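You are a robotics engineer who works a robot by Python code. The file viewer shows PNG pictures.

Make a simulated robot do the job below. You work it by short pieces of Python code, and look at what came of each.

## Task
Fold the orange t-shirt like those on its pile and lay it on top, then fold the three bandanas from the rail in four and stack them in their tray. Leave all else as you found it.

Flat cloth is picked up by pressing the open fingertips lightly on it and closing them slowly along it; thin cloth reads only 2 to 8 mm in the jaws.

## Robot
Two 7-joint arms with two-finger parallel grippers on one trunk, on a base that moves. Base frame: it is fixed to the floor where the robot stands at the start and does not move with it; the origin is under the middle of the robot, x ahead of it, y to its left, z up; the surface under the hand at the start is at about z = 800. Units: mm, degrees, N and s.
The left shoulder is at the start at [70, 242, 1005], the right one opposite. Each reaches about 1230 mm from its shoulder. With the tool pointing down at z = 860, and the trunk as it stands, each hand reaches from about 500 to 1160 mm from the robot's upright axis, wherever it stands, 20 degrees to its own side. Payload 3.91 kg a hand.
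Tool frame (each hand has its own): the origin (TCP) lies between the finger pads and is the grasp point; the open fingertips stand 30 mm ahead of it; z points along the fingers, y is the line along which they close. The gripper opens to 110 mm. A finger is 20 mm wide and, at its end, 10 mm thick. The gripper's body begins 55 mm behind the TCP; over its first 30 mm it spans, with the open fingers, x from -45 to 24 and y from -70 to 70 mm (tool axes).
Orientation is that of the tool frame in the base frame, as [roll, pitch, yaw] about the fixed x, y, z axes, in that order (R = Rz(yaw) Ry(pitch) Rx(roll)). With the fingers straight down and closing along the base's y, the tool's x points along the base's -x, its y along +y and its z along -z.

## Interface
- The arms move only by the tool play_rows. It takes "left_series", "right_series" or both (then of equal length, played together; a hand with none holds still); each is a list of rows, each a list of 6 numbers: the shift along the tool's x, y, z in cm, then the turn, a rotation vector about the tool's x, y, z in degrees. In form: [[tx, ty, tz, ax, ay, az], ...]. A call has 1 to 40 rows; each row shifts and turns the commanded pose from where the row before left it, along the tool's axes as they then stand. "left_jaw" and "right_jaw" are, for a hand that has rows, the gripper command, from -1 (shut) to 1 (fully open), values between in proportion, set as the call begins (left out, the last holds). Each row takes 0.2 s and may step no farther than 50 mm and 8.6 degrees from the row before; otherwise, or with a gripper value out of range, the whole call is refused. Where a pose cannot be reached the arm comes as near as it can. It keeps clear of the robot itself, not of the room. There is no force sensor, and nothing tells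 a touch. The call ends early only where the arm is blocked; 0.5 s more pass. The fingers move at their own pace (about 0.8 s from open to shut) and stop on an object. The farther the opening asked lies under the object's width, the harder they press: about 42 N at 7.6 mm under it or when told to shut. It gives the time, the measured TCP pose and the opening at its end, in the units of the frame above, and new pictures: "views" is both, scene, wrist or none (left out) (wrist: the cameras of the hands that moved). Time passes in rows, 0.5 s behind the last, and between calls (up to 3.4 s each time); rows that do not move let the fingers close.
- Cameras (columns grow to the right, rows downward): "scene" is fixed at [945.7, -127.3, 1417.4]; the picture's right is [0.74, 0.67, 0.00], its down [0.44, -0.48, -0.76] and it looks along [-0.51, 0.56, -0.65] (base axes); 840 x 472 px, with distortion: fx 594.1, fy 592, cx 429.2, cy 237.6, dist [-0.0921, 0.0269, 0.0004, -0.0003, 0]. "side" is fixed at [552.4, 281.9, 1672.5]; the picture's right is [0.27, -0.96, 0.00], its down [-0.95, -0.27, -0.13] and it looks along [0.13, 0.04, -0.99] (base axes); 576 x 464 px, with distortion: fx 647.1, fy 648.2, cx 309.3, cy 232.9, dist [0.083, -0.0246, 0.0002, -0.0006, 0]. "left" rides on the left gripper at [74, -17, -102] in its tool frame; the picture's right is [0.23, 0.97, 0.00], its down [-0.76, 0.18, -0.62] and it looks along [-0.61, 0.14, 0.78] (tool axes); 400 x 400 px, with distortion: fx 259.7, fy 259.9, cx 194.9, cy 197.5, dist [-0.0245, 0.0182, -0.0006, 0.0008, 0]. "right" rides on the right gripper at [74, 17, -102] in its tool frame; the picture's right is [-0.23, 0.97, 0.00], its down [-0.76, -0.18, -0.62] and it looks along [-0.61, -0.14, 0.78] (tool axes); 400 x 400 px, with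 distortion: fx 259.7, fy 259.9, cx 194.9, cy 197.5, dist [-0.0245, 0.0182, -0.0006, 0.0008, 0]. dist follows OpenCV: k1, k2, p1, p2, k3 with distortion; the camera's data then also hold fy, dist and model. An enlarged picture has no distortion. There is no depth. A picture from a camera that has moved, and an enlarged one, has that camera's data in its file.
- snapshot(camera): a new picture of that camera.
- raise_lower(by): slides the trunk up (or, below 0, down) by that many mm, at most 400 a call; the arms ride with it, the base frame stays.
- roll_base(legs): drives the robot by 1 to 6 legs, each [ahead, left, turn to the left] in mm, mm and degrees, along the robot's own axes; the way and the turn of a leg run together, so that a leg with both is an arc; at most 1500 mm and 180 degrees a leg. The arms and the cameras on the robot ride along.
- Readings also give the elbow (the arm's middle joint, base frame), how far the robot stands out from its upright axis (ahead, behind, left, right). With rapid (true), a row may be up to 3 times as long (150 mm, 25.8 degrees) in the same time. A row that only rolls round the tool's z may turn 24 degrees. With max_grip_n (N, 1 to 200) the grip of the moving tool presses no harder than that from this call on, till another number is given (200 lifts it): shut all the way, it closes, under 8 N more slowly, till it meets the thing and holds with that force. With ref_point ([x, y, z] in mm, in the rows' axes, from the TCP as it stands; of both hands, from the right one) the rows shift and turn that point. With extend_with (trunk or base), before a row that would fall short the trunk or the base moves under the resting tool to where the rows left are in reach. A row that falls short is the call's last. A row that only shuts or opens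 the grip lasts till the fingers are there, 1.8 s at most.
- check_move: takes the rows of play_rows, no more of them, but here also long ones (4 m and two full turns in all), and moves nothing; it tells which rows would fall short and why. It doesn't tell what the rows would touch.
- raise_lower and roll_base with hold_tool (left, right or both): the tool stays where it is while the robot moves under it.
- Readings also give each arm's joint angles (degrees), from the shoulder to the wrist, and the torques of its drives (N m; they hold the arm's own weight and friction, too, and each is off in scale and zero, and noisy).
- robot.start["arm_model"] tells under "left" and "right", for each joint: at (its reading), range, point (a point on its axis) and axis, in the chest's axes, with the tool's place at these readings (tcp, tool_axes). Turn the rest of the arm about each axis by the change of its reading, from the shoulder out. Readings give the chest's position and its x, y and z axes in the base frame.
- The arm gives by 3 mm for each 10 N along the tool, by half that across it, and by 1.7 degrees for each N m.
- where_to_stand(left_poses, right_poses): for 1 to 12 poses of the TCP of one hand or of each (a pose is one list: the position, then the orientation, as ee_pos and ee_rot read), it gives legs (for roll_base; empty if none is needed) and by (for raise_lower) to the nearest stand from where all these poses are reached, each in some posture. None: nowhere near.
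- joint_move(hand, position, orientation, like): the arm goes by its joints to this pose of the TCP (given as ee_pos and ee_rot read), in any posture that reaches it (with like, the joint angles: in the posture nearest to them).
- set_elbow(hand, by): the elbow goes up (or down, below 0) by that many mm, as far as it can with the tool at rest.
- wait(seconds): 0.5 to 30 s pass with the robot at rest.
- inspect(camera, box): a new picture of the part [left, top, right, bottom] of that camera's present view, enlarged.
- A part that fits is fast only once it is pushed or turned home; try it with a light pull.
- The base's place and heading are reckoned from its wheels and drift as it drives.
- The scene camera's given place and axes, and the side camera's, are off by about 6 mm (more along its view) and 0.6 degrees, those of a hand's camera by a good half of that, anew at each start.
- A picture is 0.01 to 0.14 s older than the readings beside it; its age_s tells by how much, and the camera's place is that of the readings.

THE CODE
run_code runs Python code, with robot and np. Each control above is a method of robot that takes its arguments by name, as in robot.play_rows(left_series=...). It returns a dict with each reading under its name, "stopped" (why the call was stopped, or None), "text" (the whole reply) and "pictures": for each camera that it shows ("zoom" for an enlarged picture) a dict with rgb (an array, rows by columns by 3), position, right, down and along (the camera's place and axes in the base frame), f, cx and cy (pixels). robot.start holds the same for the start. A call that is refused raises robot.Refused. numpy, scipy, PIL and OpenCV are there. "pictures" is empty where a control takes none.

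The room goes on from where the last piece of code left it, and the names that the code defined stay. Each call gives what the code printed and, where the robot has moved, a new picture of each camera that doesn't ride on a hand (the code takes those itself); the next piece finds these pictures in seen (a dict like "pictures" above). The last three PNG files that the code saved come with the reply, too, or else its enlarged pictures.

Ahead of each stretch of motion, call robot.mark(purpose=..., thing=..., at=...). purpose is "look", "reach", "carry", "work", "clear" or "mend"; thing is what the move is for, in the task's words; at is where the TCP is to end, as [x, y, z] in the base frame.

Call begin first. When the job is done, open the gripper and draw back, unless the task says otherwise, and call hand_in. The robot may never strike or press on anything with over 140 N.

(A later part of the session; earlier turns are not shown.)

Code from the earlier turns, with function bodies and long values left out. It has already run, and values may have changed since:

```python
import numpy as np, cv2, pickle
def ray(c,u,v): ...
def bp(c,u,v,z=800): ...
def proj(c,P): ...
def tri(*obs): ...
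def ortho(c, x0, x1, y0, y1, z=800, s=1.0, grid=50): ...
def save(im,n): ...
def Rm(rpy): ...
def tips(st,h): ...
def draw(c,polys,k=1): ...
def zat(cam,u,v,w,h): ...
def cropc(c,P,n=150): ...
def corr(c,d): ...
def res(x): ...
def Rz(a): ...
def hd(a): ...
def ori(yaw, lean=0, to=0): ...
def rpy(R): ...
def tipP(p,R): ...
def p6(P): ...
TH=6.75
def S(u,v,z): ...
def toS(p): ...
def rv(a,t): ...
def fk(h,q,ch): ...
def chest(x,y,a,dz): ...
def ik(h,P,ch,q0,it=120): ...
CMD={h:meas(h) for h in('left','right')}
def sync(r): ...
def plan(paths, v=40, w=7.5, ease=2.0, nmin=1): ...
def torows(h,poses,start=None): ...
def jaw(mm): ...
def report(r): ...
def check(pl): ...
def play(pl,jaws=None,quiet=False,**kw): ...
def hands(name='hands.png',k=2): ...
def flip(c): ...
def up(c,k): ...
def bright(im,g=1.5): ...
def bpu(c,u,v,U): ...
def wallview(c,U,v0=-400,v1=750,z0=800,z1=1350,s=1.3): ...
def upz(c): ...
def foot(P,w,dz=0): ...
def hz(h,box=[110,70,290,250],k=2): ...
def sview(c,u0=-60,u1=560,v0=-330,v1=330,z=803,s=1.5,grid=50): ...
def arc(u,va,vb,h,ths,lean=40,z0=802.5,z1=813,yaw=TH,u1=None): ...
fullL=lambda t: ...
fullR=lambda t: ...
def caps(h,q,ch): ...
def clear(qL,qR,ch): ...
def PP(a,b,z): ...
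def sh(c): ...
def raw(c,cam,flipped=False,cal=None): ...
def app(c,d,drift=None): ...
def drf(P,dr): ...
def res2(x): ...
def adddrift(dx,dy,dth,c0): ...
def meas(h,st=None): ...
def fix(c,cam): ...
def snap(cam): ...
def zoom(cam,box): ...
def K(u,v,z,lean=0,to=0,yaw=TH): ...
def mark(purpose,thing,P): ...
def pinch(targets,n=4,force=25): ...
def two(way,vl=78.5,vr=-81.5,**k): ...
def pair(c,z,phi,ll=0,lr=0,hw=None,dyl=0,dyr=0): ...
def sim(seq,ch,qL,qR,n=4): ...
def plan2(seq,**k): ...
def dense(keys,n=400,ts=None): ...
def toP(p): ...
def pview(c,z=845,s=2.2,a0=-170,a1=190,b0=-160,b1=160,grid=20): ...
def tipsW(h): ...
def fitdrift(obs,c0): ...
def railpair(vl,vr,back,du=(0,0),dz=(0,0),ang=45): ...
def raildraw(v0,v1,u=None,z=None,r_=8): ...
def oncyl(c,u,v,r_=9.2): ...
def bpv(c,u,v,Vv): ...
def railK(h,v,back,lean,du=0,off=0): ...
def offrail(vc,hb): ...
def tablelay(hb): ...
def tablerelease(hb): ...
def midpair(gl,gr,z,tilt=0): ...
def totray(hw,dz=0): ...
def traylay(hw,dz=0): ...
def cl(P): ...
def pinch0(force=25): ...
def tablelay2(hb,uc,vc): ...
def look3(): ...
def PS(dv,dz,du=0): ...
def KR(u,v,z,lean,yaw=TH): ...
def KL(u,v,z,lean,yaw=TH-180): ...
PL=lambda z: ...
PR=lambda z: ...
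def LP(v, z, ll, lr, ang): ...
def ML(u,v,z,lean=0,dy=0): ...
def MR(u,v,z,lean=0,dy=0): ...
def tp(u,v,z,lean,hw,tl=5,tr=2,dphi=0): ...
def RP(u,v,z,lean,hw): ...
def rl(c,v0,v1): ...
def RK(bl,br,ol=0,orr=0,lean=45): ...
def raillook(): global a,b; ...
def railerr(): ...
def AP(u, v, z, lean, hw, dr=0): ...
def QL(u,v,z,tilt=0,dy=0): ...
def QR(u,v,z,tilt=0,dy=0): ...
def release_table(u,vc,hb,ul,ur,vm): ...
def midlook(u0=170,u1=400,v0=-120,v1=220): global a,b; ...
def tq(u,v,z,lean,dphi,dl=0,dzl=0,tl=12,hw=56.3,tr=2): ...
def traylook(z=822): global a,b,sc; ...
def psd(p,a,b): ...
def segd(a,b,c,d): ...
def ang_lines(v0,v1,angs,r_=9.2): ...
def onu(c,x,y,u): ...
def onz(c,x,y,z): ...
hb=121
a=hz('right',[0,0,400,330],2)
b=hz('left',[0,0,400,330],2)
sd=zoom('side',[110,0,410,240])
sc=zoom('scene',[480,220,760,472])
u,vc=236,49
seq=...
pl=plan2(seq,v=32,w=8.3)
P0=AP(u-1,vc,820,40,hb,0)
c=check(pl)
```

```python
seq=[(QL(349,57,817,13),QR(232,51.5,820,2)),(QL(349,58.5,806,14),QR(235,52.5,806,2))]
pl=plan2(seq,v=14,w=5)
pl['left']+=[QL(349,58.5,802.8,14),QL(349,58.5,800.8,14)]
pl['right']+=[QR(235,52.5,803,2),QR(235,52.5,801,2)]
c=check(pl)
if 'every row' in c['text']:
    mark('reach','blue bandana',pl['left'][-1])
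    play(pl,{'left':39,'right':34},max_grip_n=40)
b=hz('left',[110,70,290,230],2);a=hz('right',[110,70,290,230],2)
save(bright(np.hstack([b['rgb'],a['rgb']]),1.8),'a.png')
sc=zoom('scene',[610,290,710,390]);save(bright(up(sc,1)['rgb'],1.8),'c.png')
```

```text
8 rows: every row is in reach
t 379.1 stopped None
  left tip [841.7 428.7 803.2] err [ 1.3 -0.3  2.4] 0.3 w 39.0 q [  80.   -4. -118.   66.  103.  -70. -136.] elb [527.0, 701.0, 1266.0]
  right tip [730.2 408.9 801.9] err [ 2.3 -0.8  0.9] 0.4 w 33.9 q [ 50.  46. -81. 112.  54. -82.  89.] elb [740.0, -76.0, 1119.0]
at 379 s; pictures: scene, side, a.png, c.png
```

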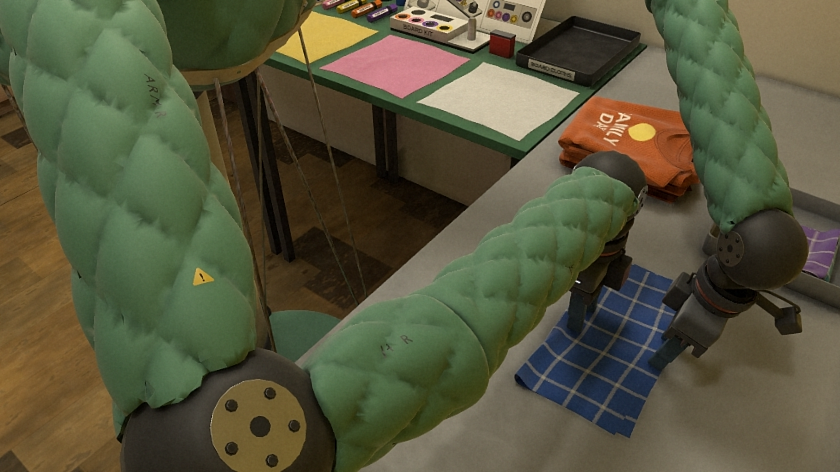

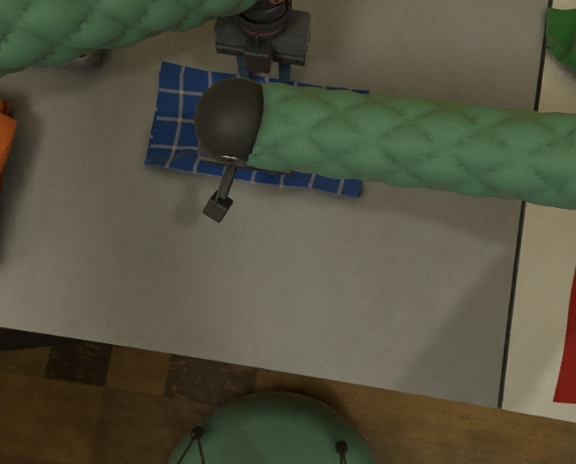

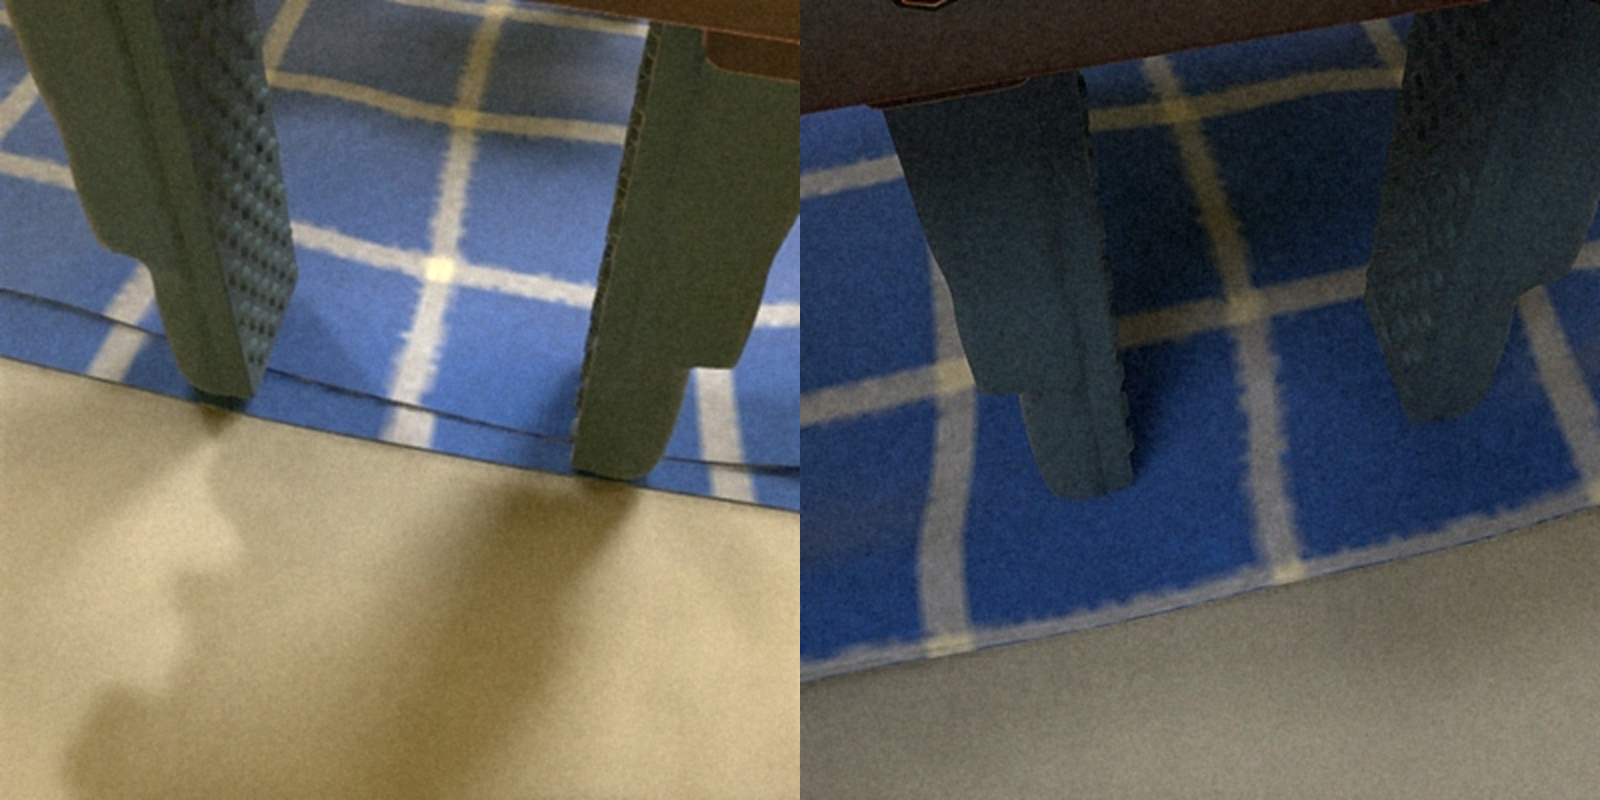

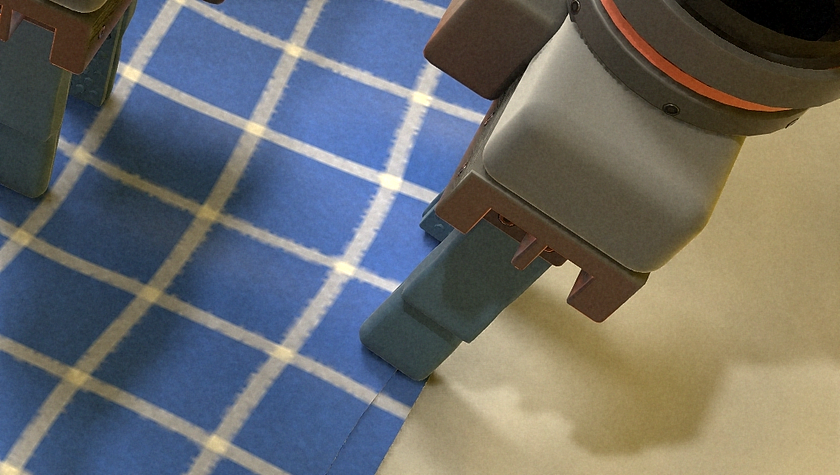

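```python
mark('work','blue bandana',CMD['left'])
play({h:[CMD[h]] for h in CMD},{h:0 for h in CMD},max_grip_n=7.5)
b=hz('left',[110,70,290,230],2);a=hz('right',[110,70,290,230],2)
save(bright(np.hstack([b['rgb'],a['rgb']]),1.8),'a.png')
sc=zoom('scene',[500,240,720,450]);save(bright(up(sc,1)['rgb'],1.8),'c.png')
```

```text
t 382.3 stopped None
  left tip [842.2 429.3 803.2] err [1.9 0.4 2.4] 0.3 w 3.1 q [  80.   -4. -118.   65.  103.  -70. -136.] elb [527.0, 701.0, 1265.0]
  right tip [730.1 409.  801.8] err [ 2.4 -0.8  0.8] 0.5 w 2.0 q [ 50.  46. -81. 112.  55. -82.  89.] elb [739.0, -77.0, 1118.0]
at 382 s; pictures: scene, side, a.png, c.png
```

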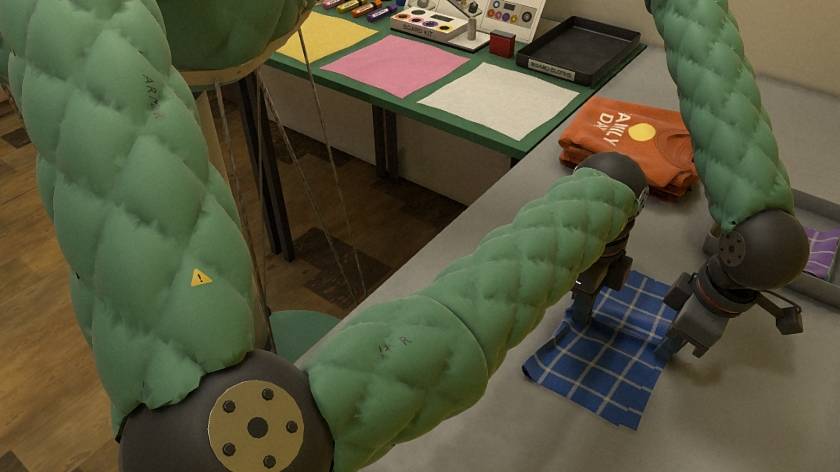

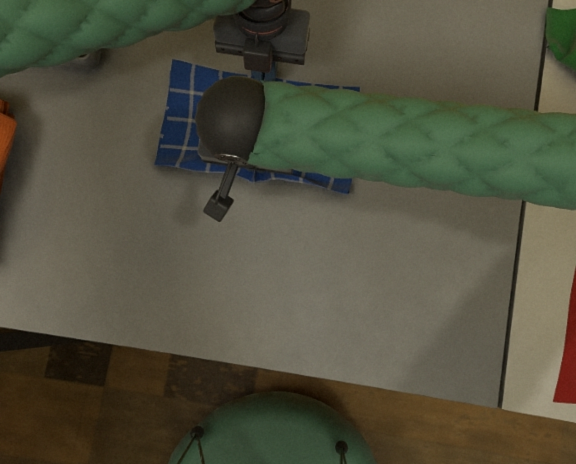

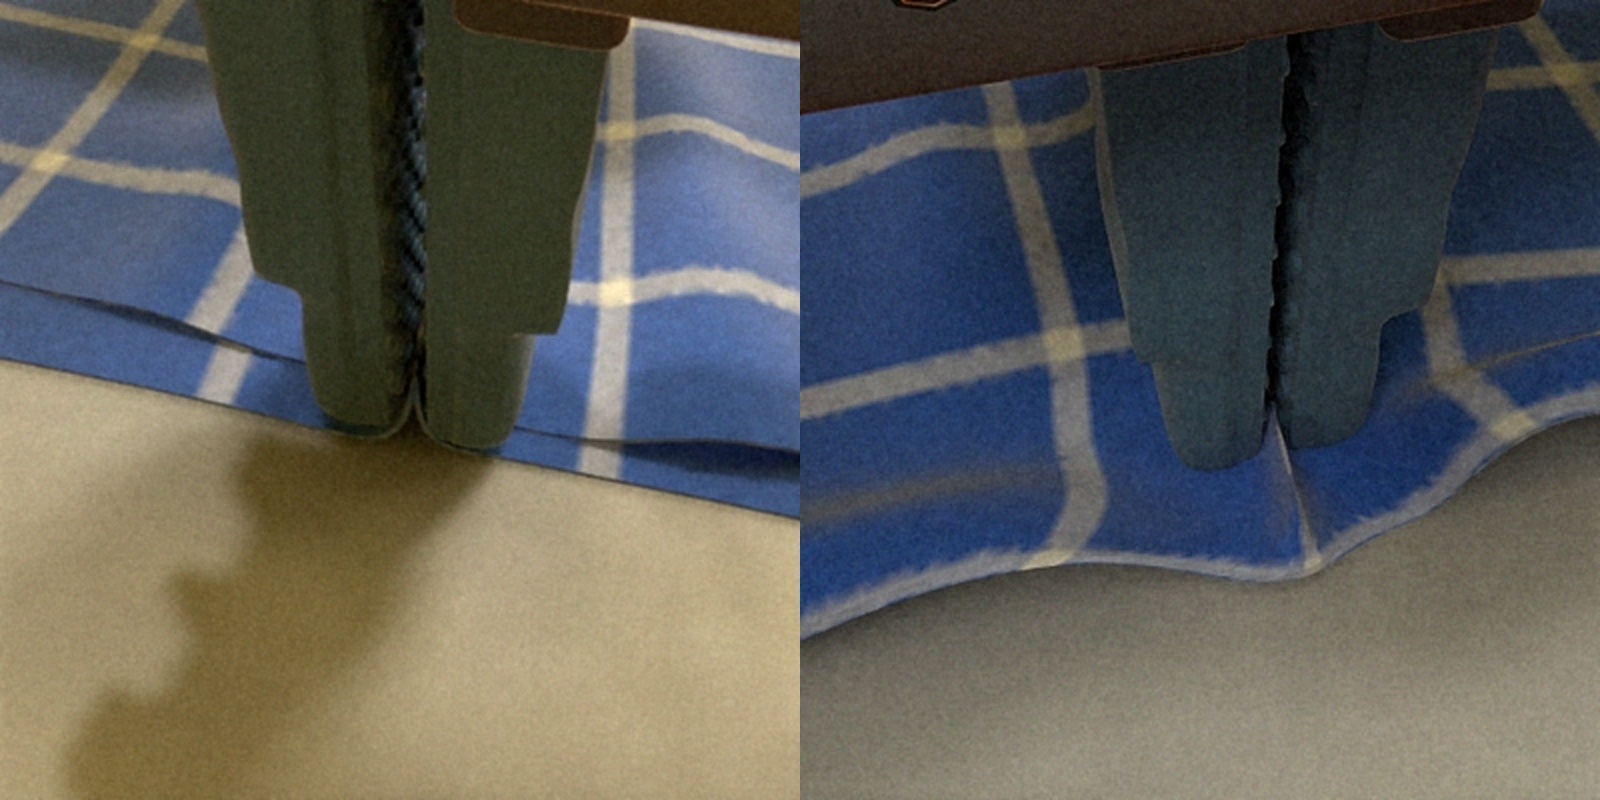

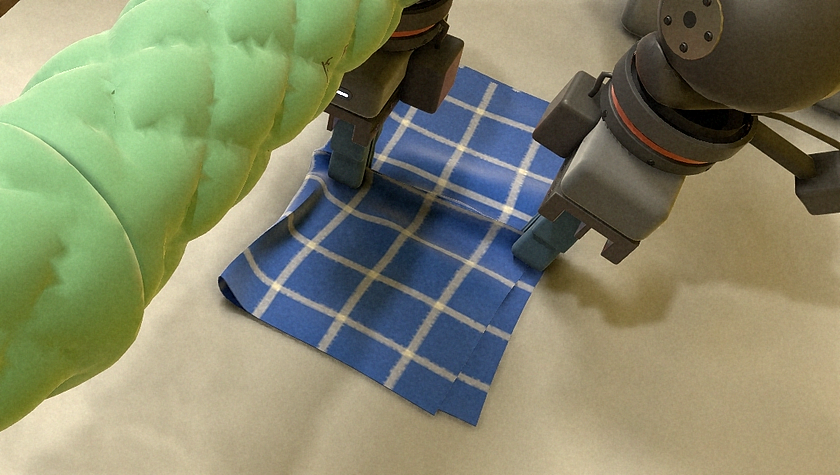

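```python
def tb(u,v,z,lean,dphi,dl=0,dzl=-2,tl=12,hw=57,tr=2): return tq(u,v,z,lean,dphi,dl,dzl,tl,hw,tr)
seq=[tb(292,54,828,0,-90,-4,-1,13.5),tb(291,55,885,0,-88,-1,-2,13),tb(291,64,945,2,-76),tb(298,135,992,7,-44),tb(308,240,1008,9,-16),tb(308,332,1008,6,-9),tb(303,392,992,0,-9)]
pl=plan2(seq,v=26,w=7)
c=check(pl)
if 'every row' in c['text']:
    mark('carry','blue bandana',seq[-1][0])
    play(pl,{'left':0,'right':0},max_grip_n=25)
b=hz('left',[60,0,320,260],2);a=hz('right',[80,0,340,260],2)
save(bright(np.hstack([b['rgb'],a['rgb']]),1.9),'a.png')
sc=zoom('scene',[640,100,840,320]);save(bright(up(sc,1)['rgb'],1.6),'c.png')
sd=zoom('side',[0,0,160,140]);save(bright(up(sd,1)['rgb'],1.6),'b.png')
```

```text
24 rows: every row is in reach
t 388.3 stopped None
  left tip [758.1 811.1 989.5] err [ 0.4 -0.6 -0.5] 0.2 w 2.7 q [  97.   35. -119.   87.  110.  -63.  -78.] elb [295.0, 968.0, 1413.0]
  right tip [754.8 696.8 991. ] err [ 1.4 -1.  -1. ] 0.3 w 2.0 q [ 72.  20. -82.  92.  72. -89.  12.] elb [791.0, 193.0, 1218.0]
at 388 s; pictures: scene, side, a.png, c.png, b.png
```

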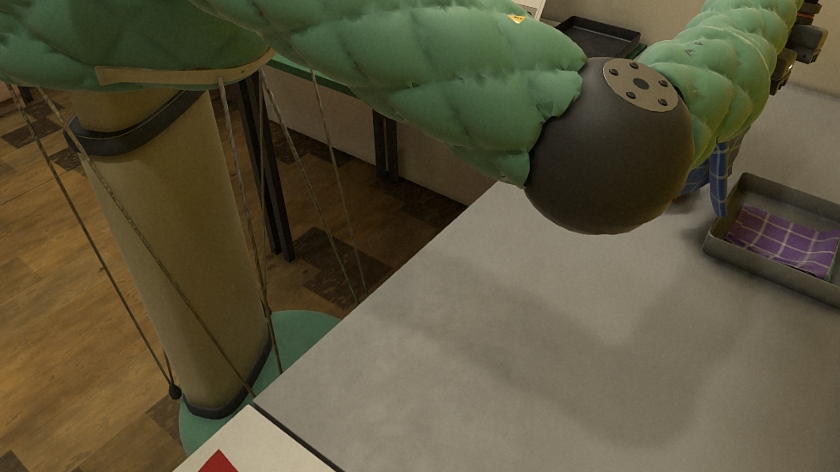

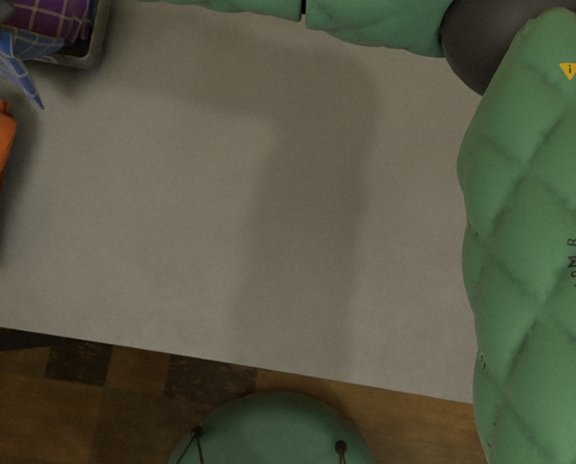

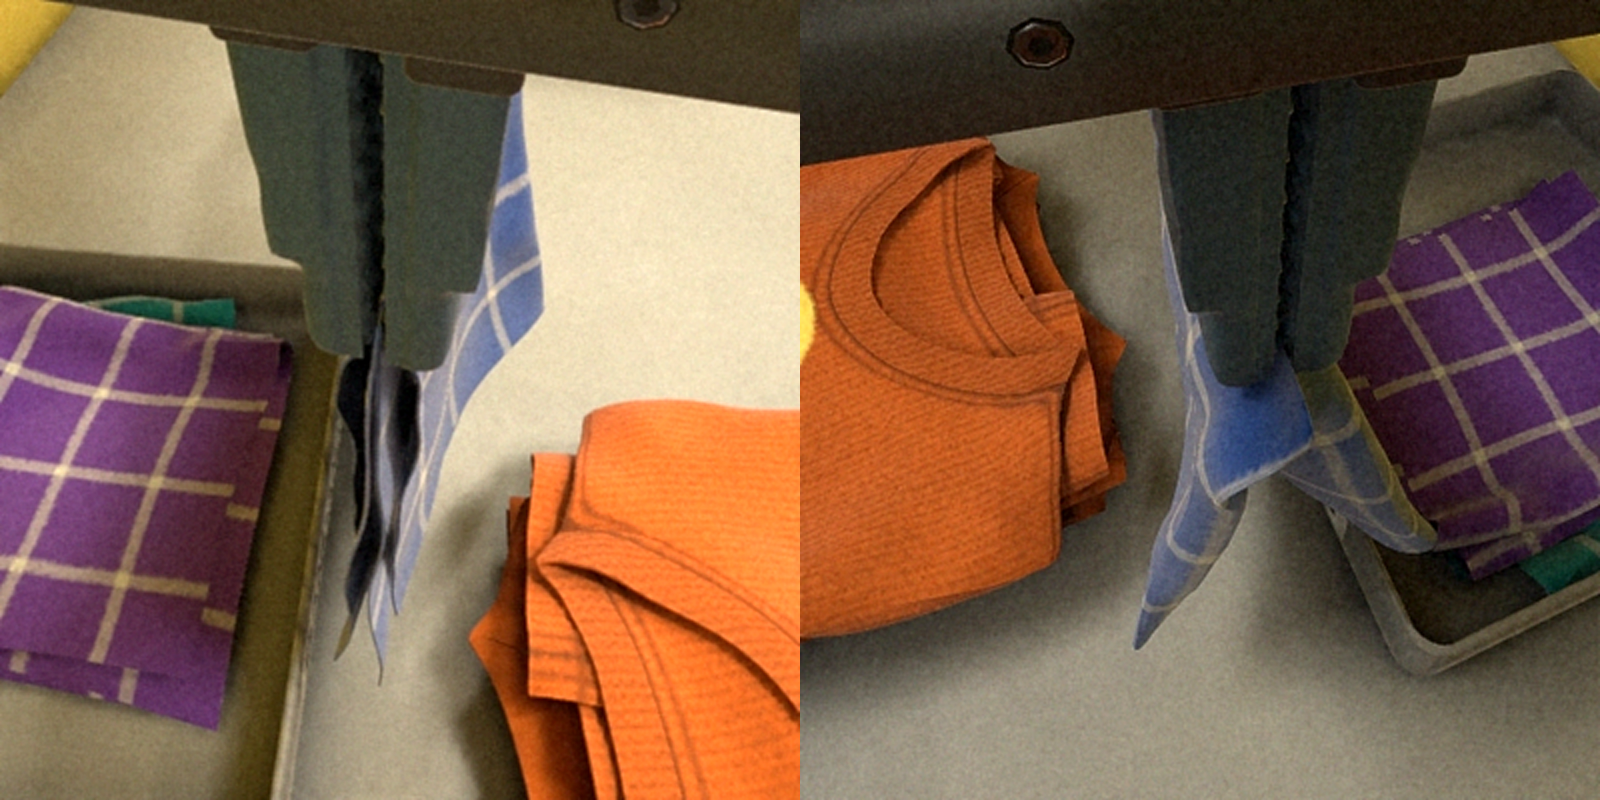

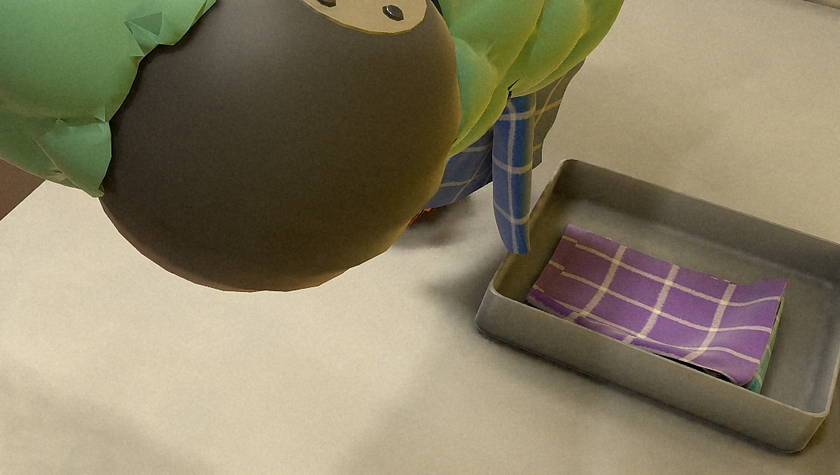

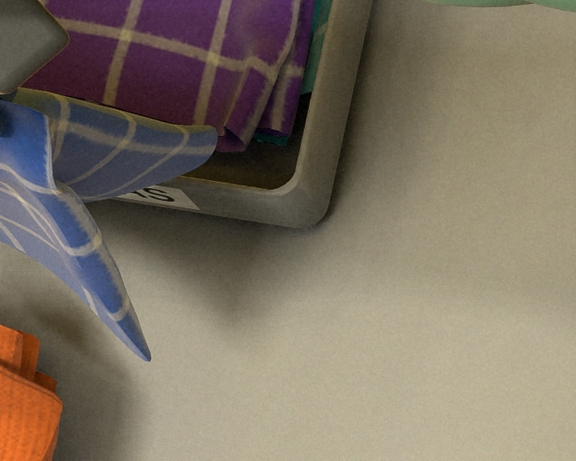

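```python
p,e=tri((sc,524,250),(a,635,542),(sd,213,137));print('far crease corner',toS(p).round(1),e)
p,e=tri((b,541,315),(a,338,648),(sd,149,359));print('near crease corner',toS(p).round(1),e)
p,e=tri((b,335,660),(sc,541,163));print('far left corner',toS(p).round(1),e)
for h in CMD:
    p,R=meas(h);print(h,toS(p+30*R[:,2]).round(1))
p,e=tri((sc,789,278),(a,777,172));print('purple far left',toS(p).round(1),e)
print(onz(b,220,730,812),onz(b,290,342,820),onz(a,670,578,812))
```

```text
far crease corner [343.2 314.2 866.5] [0.3, 1.4, 1.2]
near crease corner [251.4 323.4 859.1] [2.0, 1.2, 1.0]
far left corner [320.4 457.3 854.1] [1.3, 1.3]
left [312.2 447.6 989.5]
right [295.5 334.5 991. ]
purple far left [509.2 443.  834.1] [1.7, 1.7]
[354.1 464.8 812. ] [355.  316.2 820. ] [367.5 309.  812. ]
at 388 s; pictures: none, as the robot has not moved
```

```python
for nm,o in (('shirt far right corner',[(a,258,560),(b,590,412),(sd,60,405)]),('2nd',[(a,308,480),(b,533,455),(sd,38,338)]),('neck',[(a,283,350),(b,540,563)]),('low',[(a,325,345),(b,470,640)])):
    p,e=tri(*o);print(nm,toS(p).round(1),e)
print('rim',onz(a,600,650,838),onz(a,525,515,838),onz(b,290,780,838),onz(b,330,450,838))
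# near half's lower edge, from the right camera and the side camera
for q in [(149,359),(120,335),(90,305),(40,265),(0,243)]: print('near hem',onz(sd,*q,858))
save(bright(sview(a,200,380,280,480,860,4,20),1.9),'a.png')
```

```text
shirt far right corner [233.  360.1 845.8] [2.3, 1.3, 1.1]
2nd [256.8 378.3 843.2] [1.5, 2.1, 2.3]
neck [260.5 425.2 856.5] [2.0, 2.0]
low [278.2 438.  827.4] [0.9, 0.9]
rim [327.  295.8 838. ] [323.4 341.7 838. ] [328.6 482.3 838. ] [329.5 380.3 838. ]
near hem [252.7 324.  858. ]
near hem [260.4 337.2 858. ]
near hem [270.4 351.3 858. ]
near hem [283.1 374.1 858. ]
near hem [289.4 391.5 858. ]
at 388 s; pictures: a.png
```

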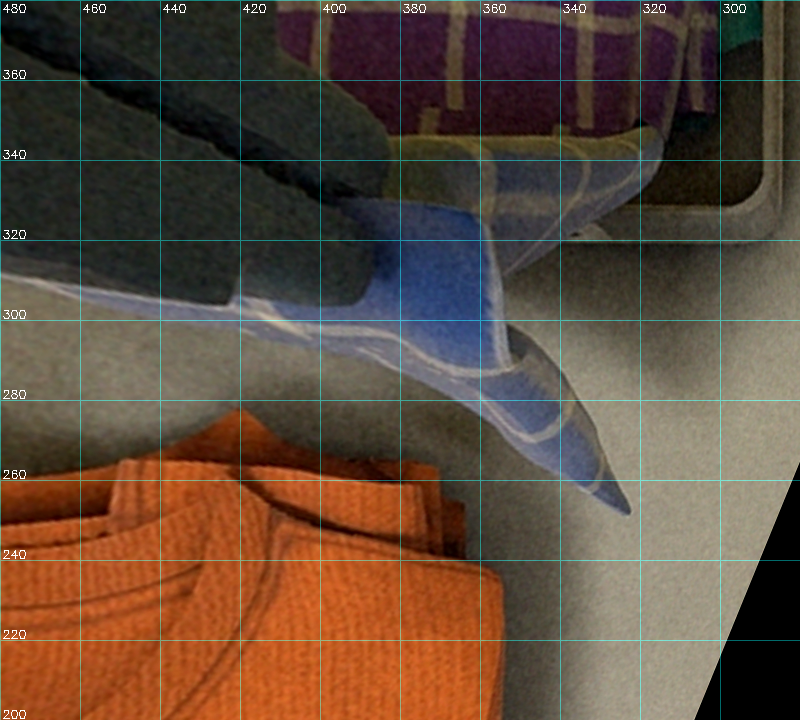

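```python
seq=[tb(290,392,980,-3,-14),tb(288,392,951,-5,-14)]
pl=plan2(seq,v=16,w=7)
c=check(pl)
if 'every row' in c['text']:
    mark('carry','blue bandana',seq[-1][0])
    play(pl)
b=hz('left',[60,0,320,260],2);a=hz('right',[80,0,340,260],2)
save(bright(np.hstack([b['rgb'],a['rgb']]),1.9),'a.png')
sc=zoom('scene',[640,100,840,320]);save(bright(up(sc,1)['rgb'],1.6),'c.png')
sd=zoom('side',[0,0,160,140]);save(bright(up(sd,1)['rgb'],1.6),'b.png')
```

```text
6 rows: every row is in reach
t 390.1 stopped None
  left tip [748.7 809.4 948.3] err [ 0.9 -0.2 -0.7] 0.2 w 2.7 q [  94.   32. -120.   83.  111.  -66.  -84.] elb [316.0, 957.0, 1392.0]
  right tip [735.2 695.7 950.2] err [ 1.6 -0.8 -0.8] 0.5 w 2.0 q [ 68.  20. -82.  90.  73. -87.  15.] elb [781.0, 189.0, 1186.0]
at 391 s; pictures: scene, side, a.png, c.png, b.png
```

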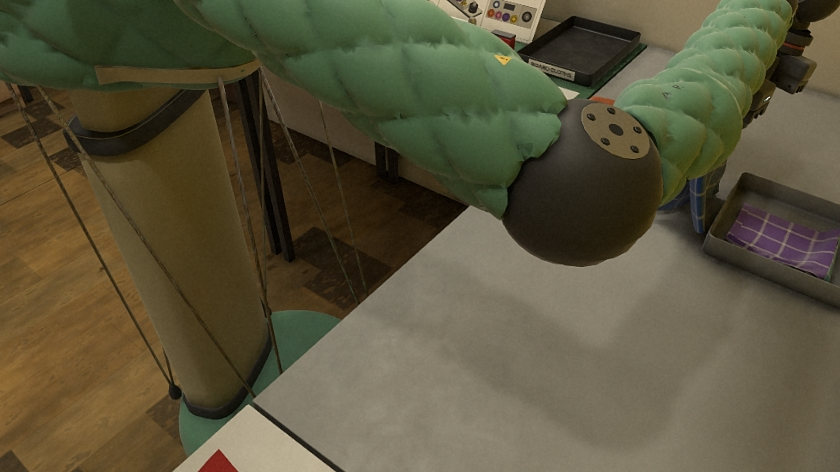

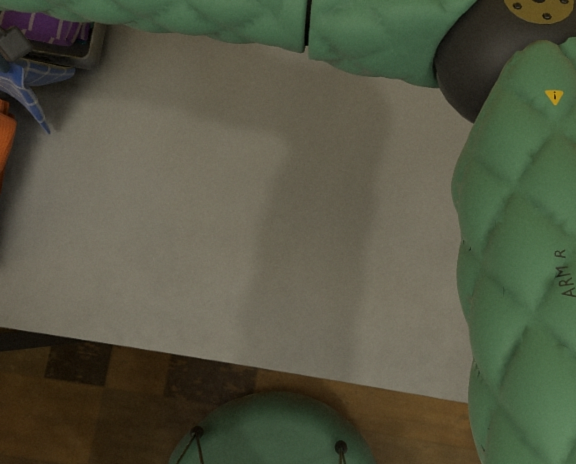

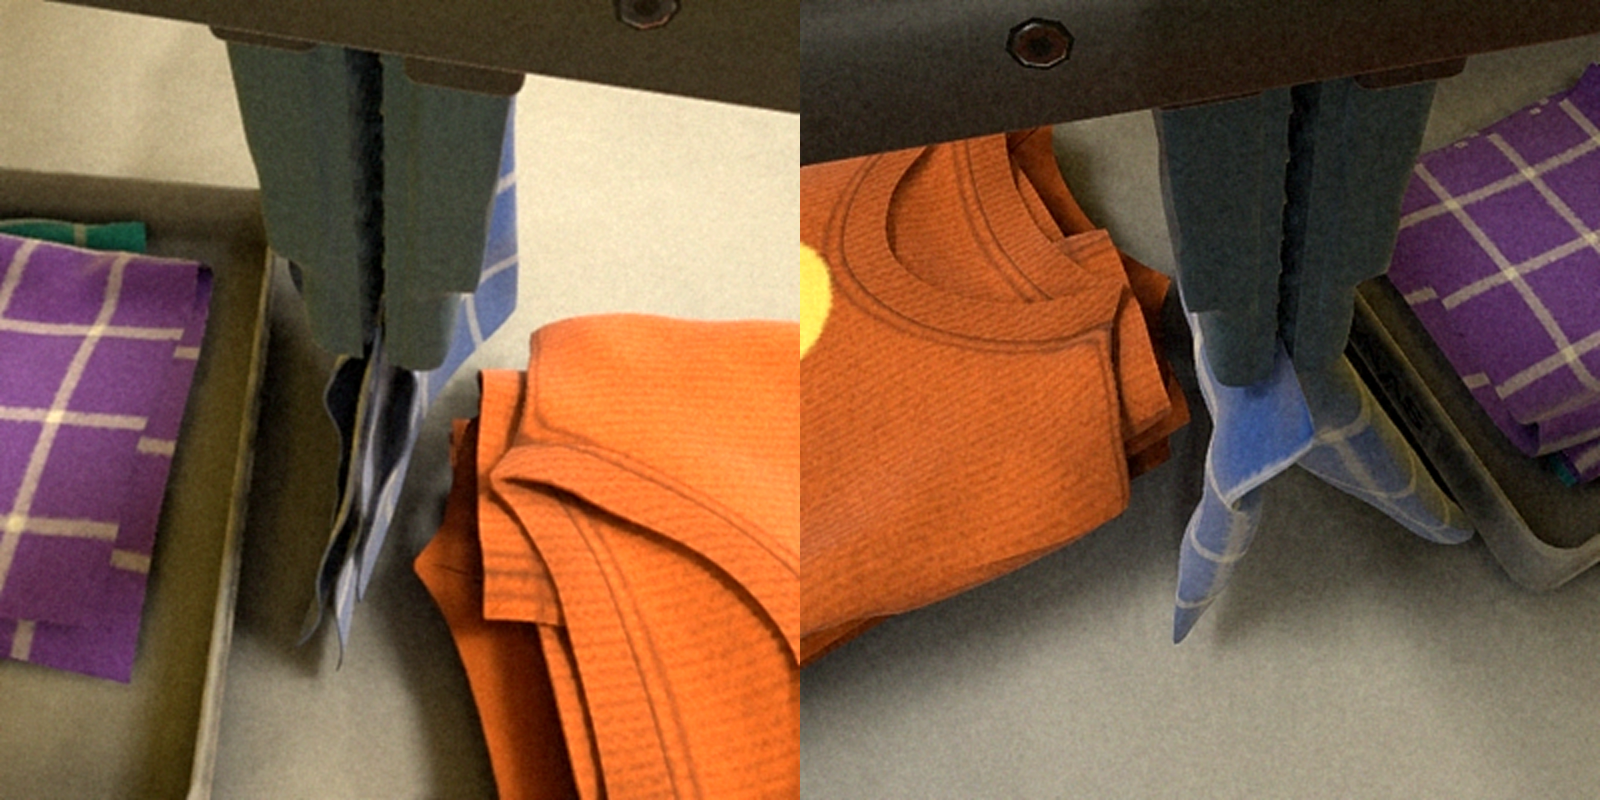

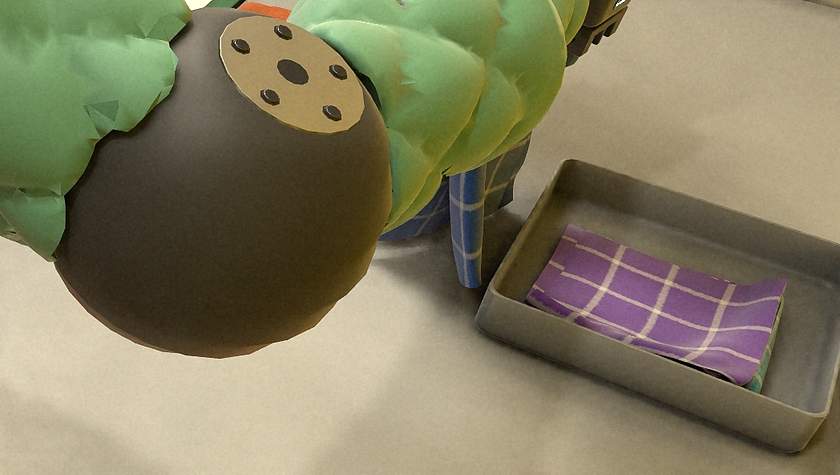

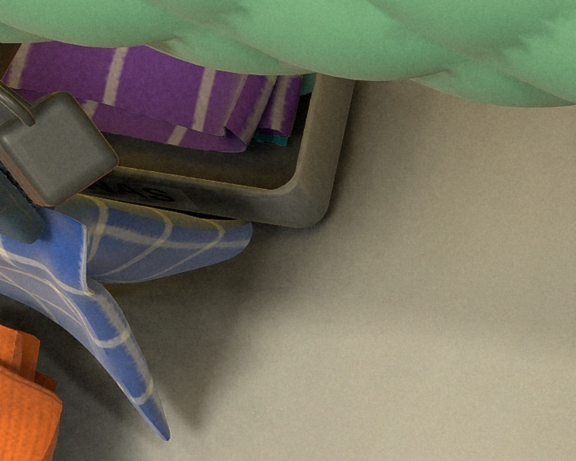

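```python
seq=[tb(304,397,940,-6,-12),tb(338,402,928,-8,-7),tb(385,401,911,-12,-2,-1),tb(428,396,886,-10,0,-1)]
pl=plan2(seq,v=20,w=7)
c=check(pl)
if 'every row' in c['text']:
    mark('carry','blue bandana',seq[-1][0])
    play(pl)
traylook()
```

```text
11 rows: every row is in reach
t 393.7 stopped None
  left tip [872.7 829.3 883.5] err [ 1.2 -0.7 -0.5] 0.1 w 2.7 q [  85.   17. -117.   52.  119.  -73.  -84.] elb [428.0, 864.0, 1312.0]
  right tip [887.6 716.  885.3] err [ 1.8 -0.8 -0.7] 0.4 w 2.0 q [ 68.  14. -80.  61.  79. -85. -22.] elb [764.0, 244.0, 1183.0]
at 394 s; pictures: scene, side, a.png, c.png, b.png
```

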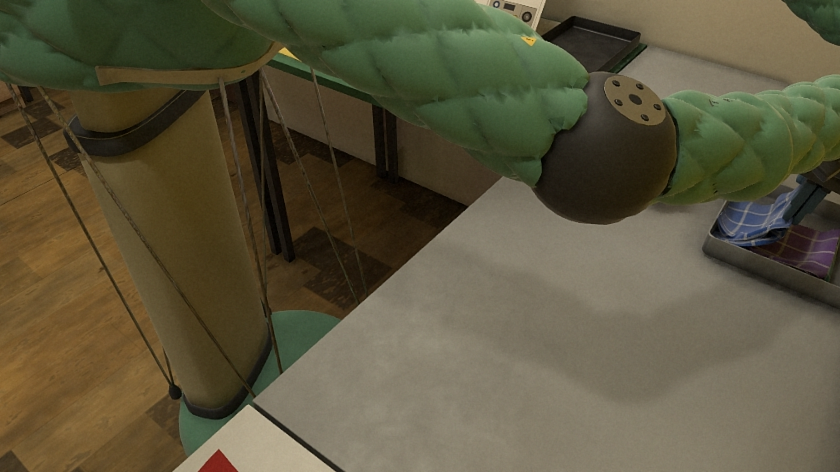

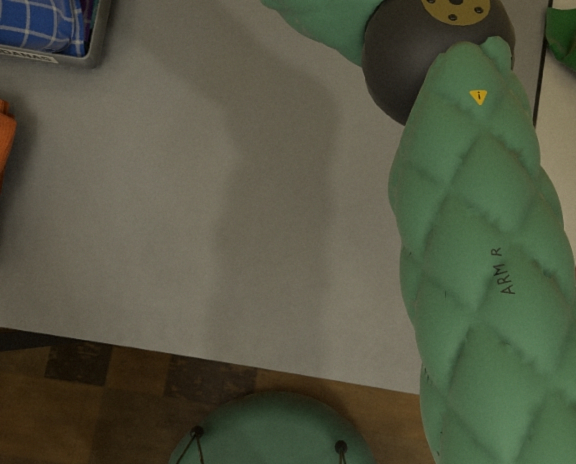

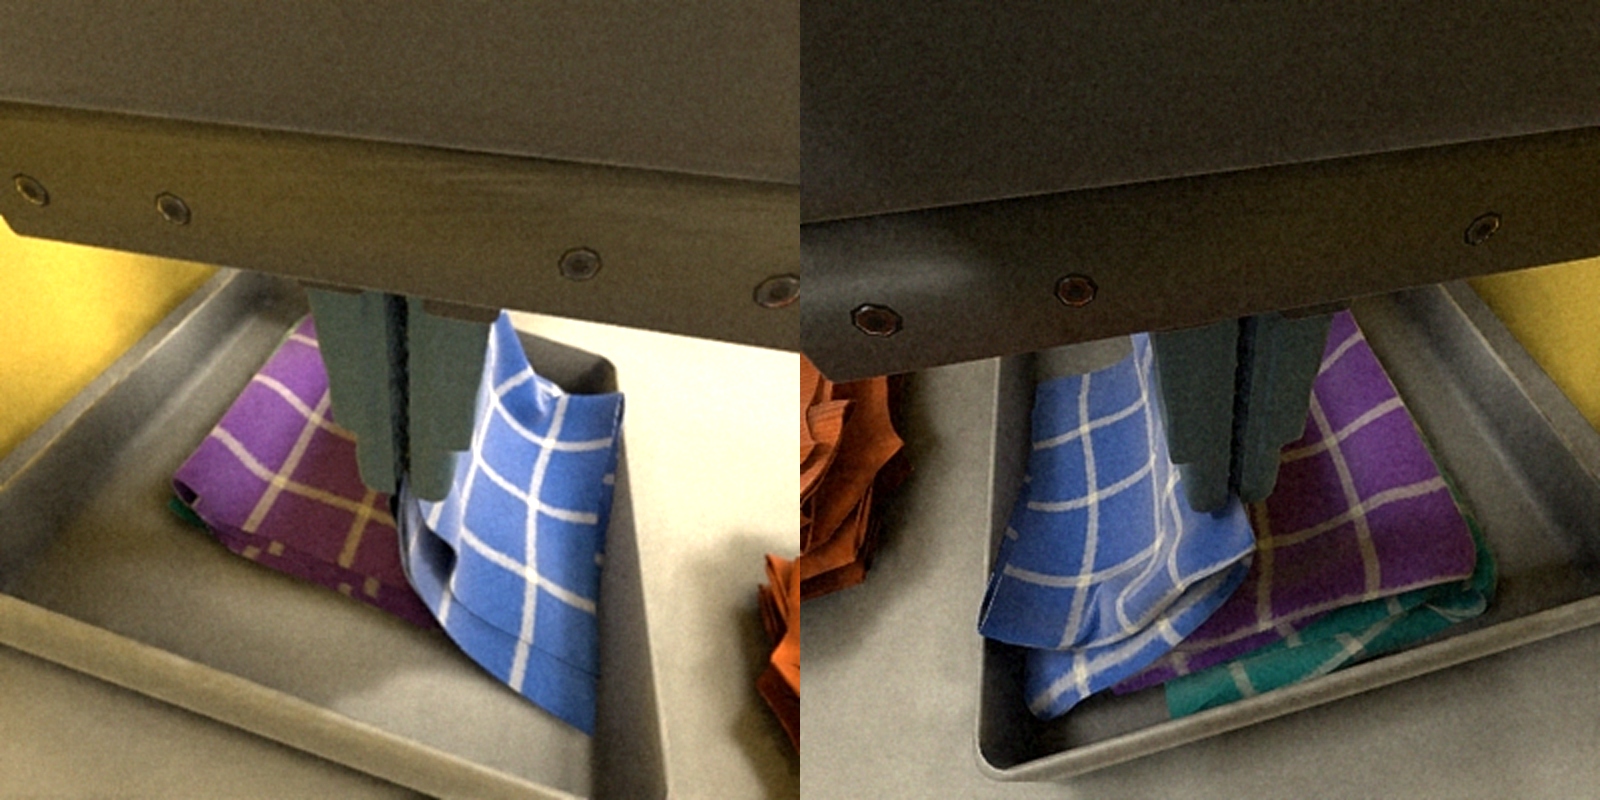

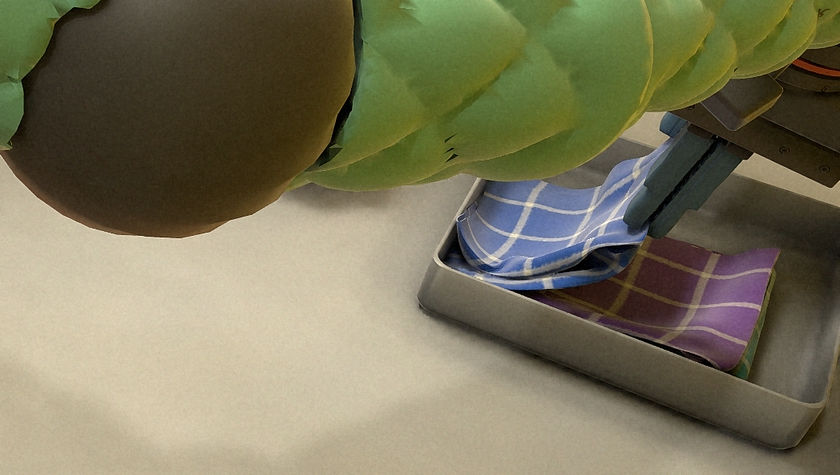

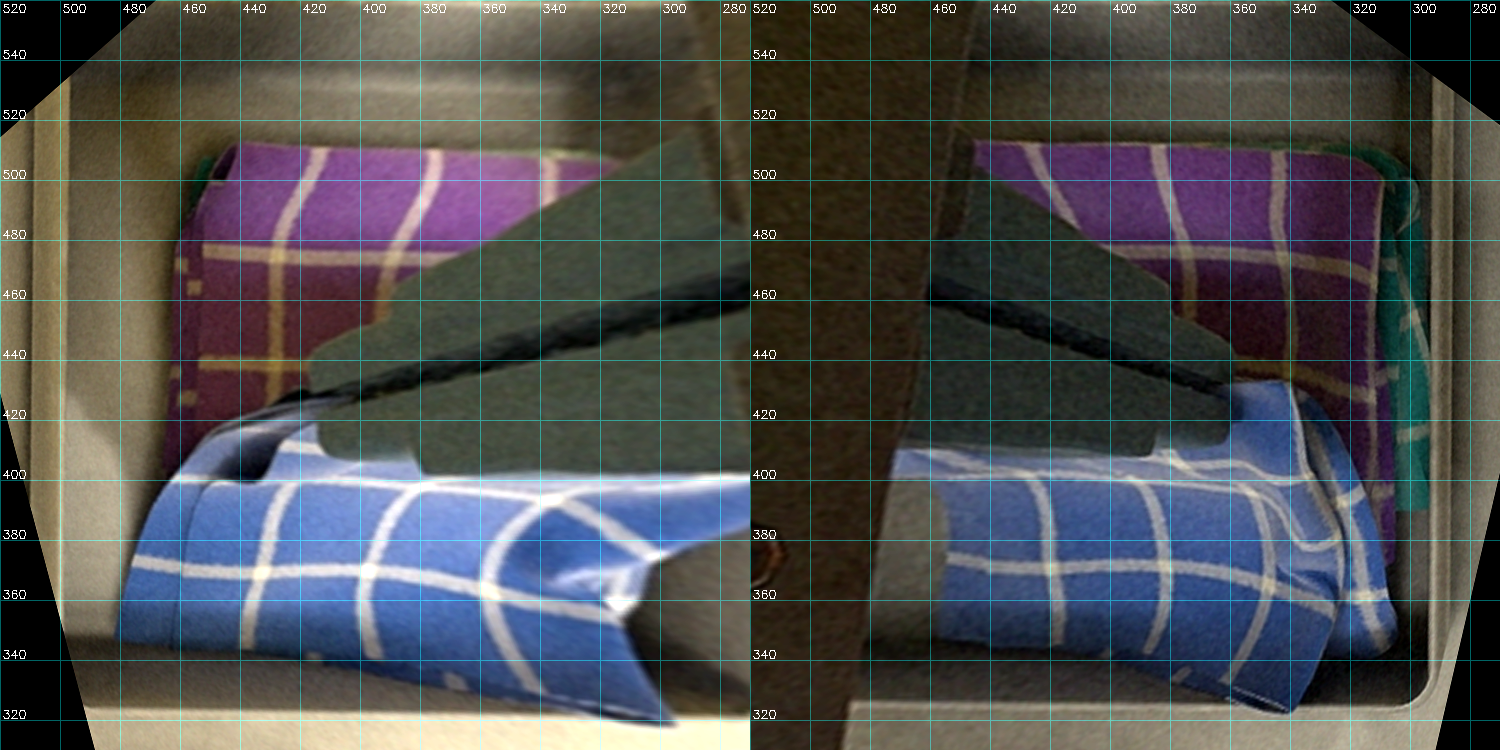

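```python
seq=[tb(452,384,890,-8,0,-1),tb(469,385,867,-6,0,-1,-1),tb(485,386,846,-4,0,-1,0),tb(494,386,836,-3,0,-1,1)]
pl=plan2(seq,v=14,w=7)
c=check(pl)
if 'every row' in c['text']:
    mark('carry','blue bandana',seq[-1][0])
    play(pl)
traylook(826)
```

```text
9 rows: every row is in reach
t 396.0 stopped None
  left tip [939.3 826.8 836.5] err [ 1.3 -1.  -0.5] 0.4 w 2.7 q [  79.    8. -115.   34.  119.  -69.  -93.] elb [472.0, 797.0, 1256.0]
  right tip [954.4 713.7 835.6] err [ 1.9 -0.9 -0.4] 0.3 w 2.0 q [ 68.  11. -83.  51.  75. -78. -28.] elb [753.0, 267.0, 1178.0]
at 396 s; pictures: scene, side, a.png, c.png, b.png
```

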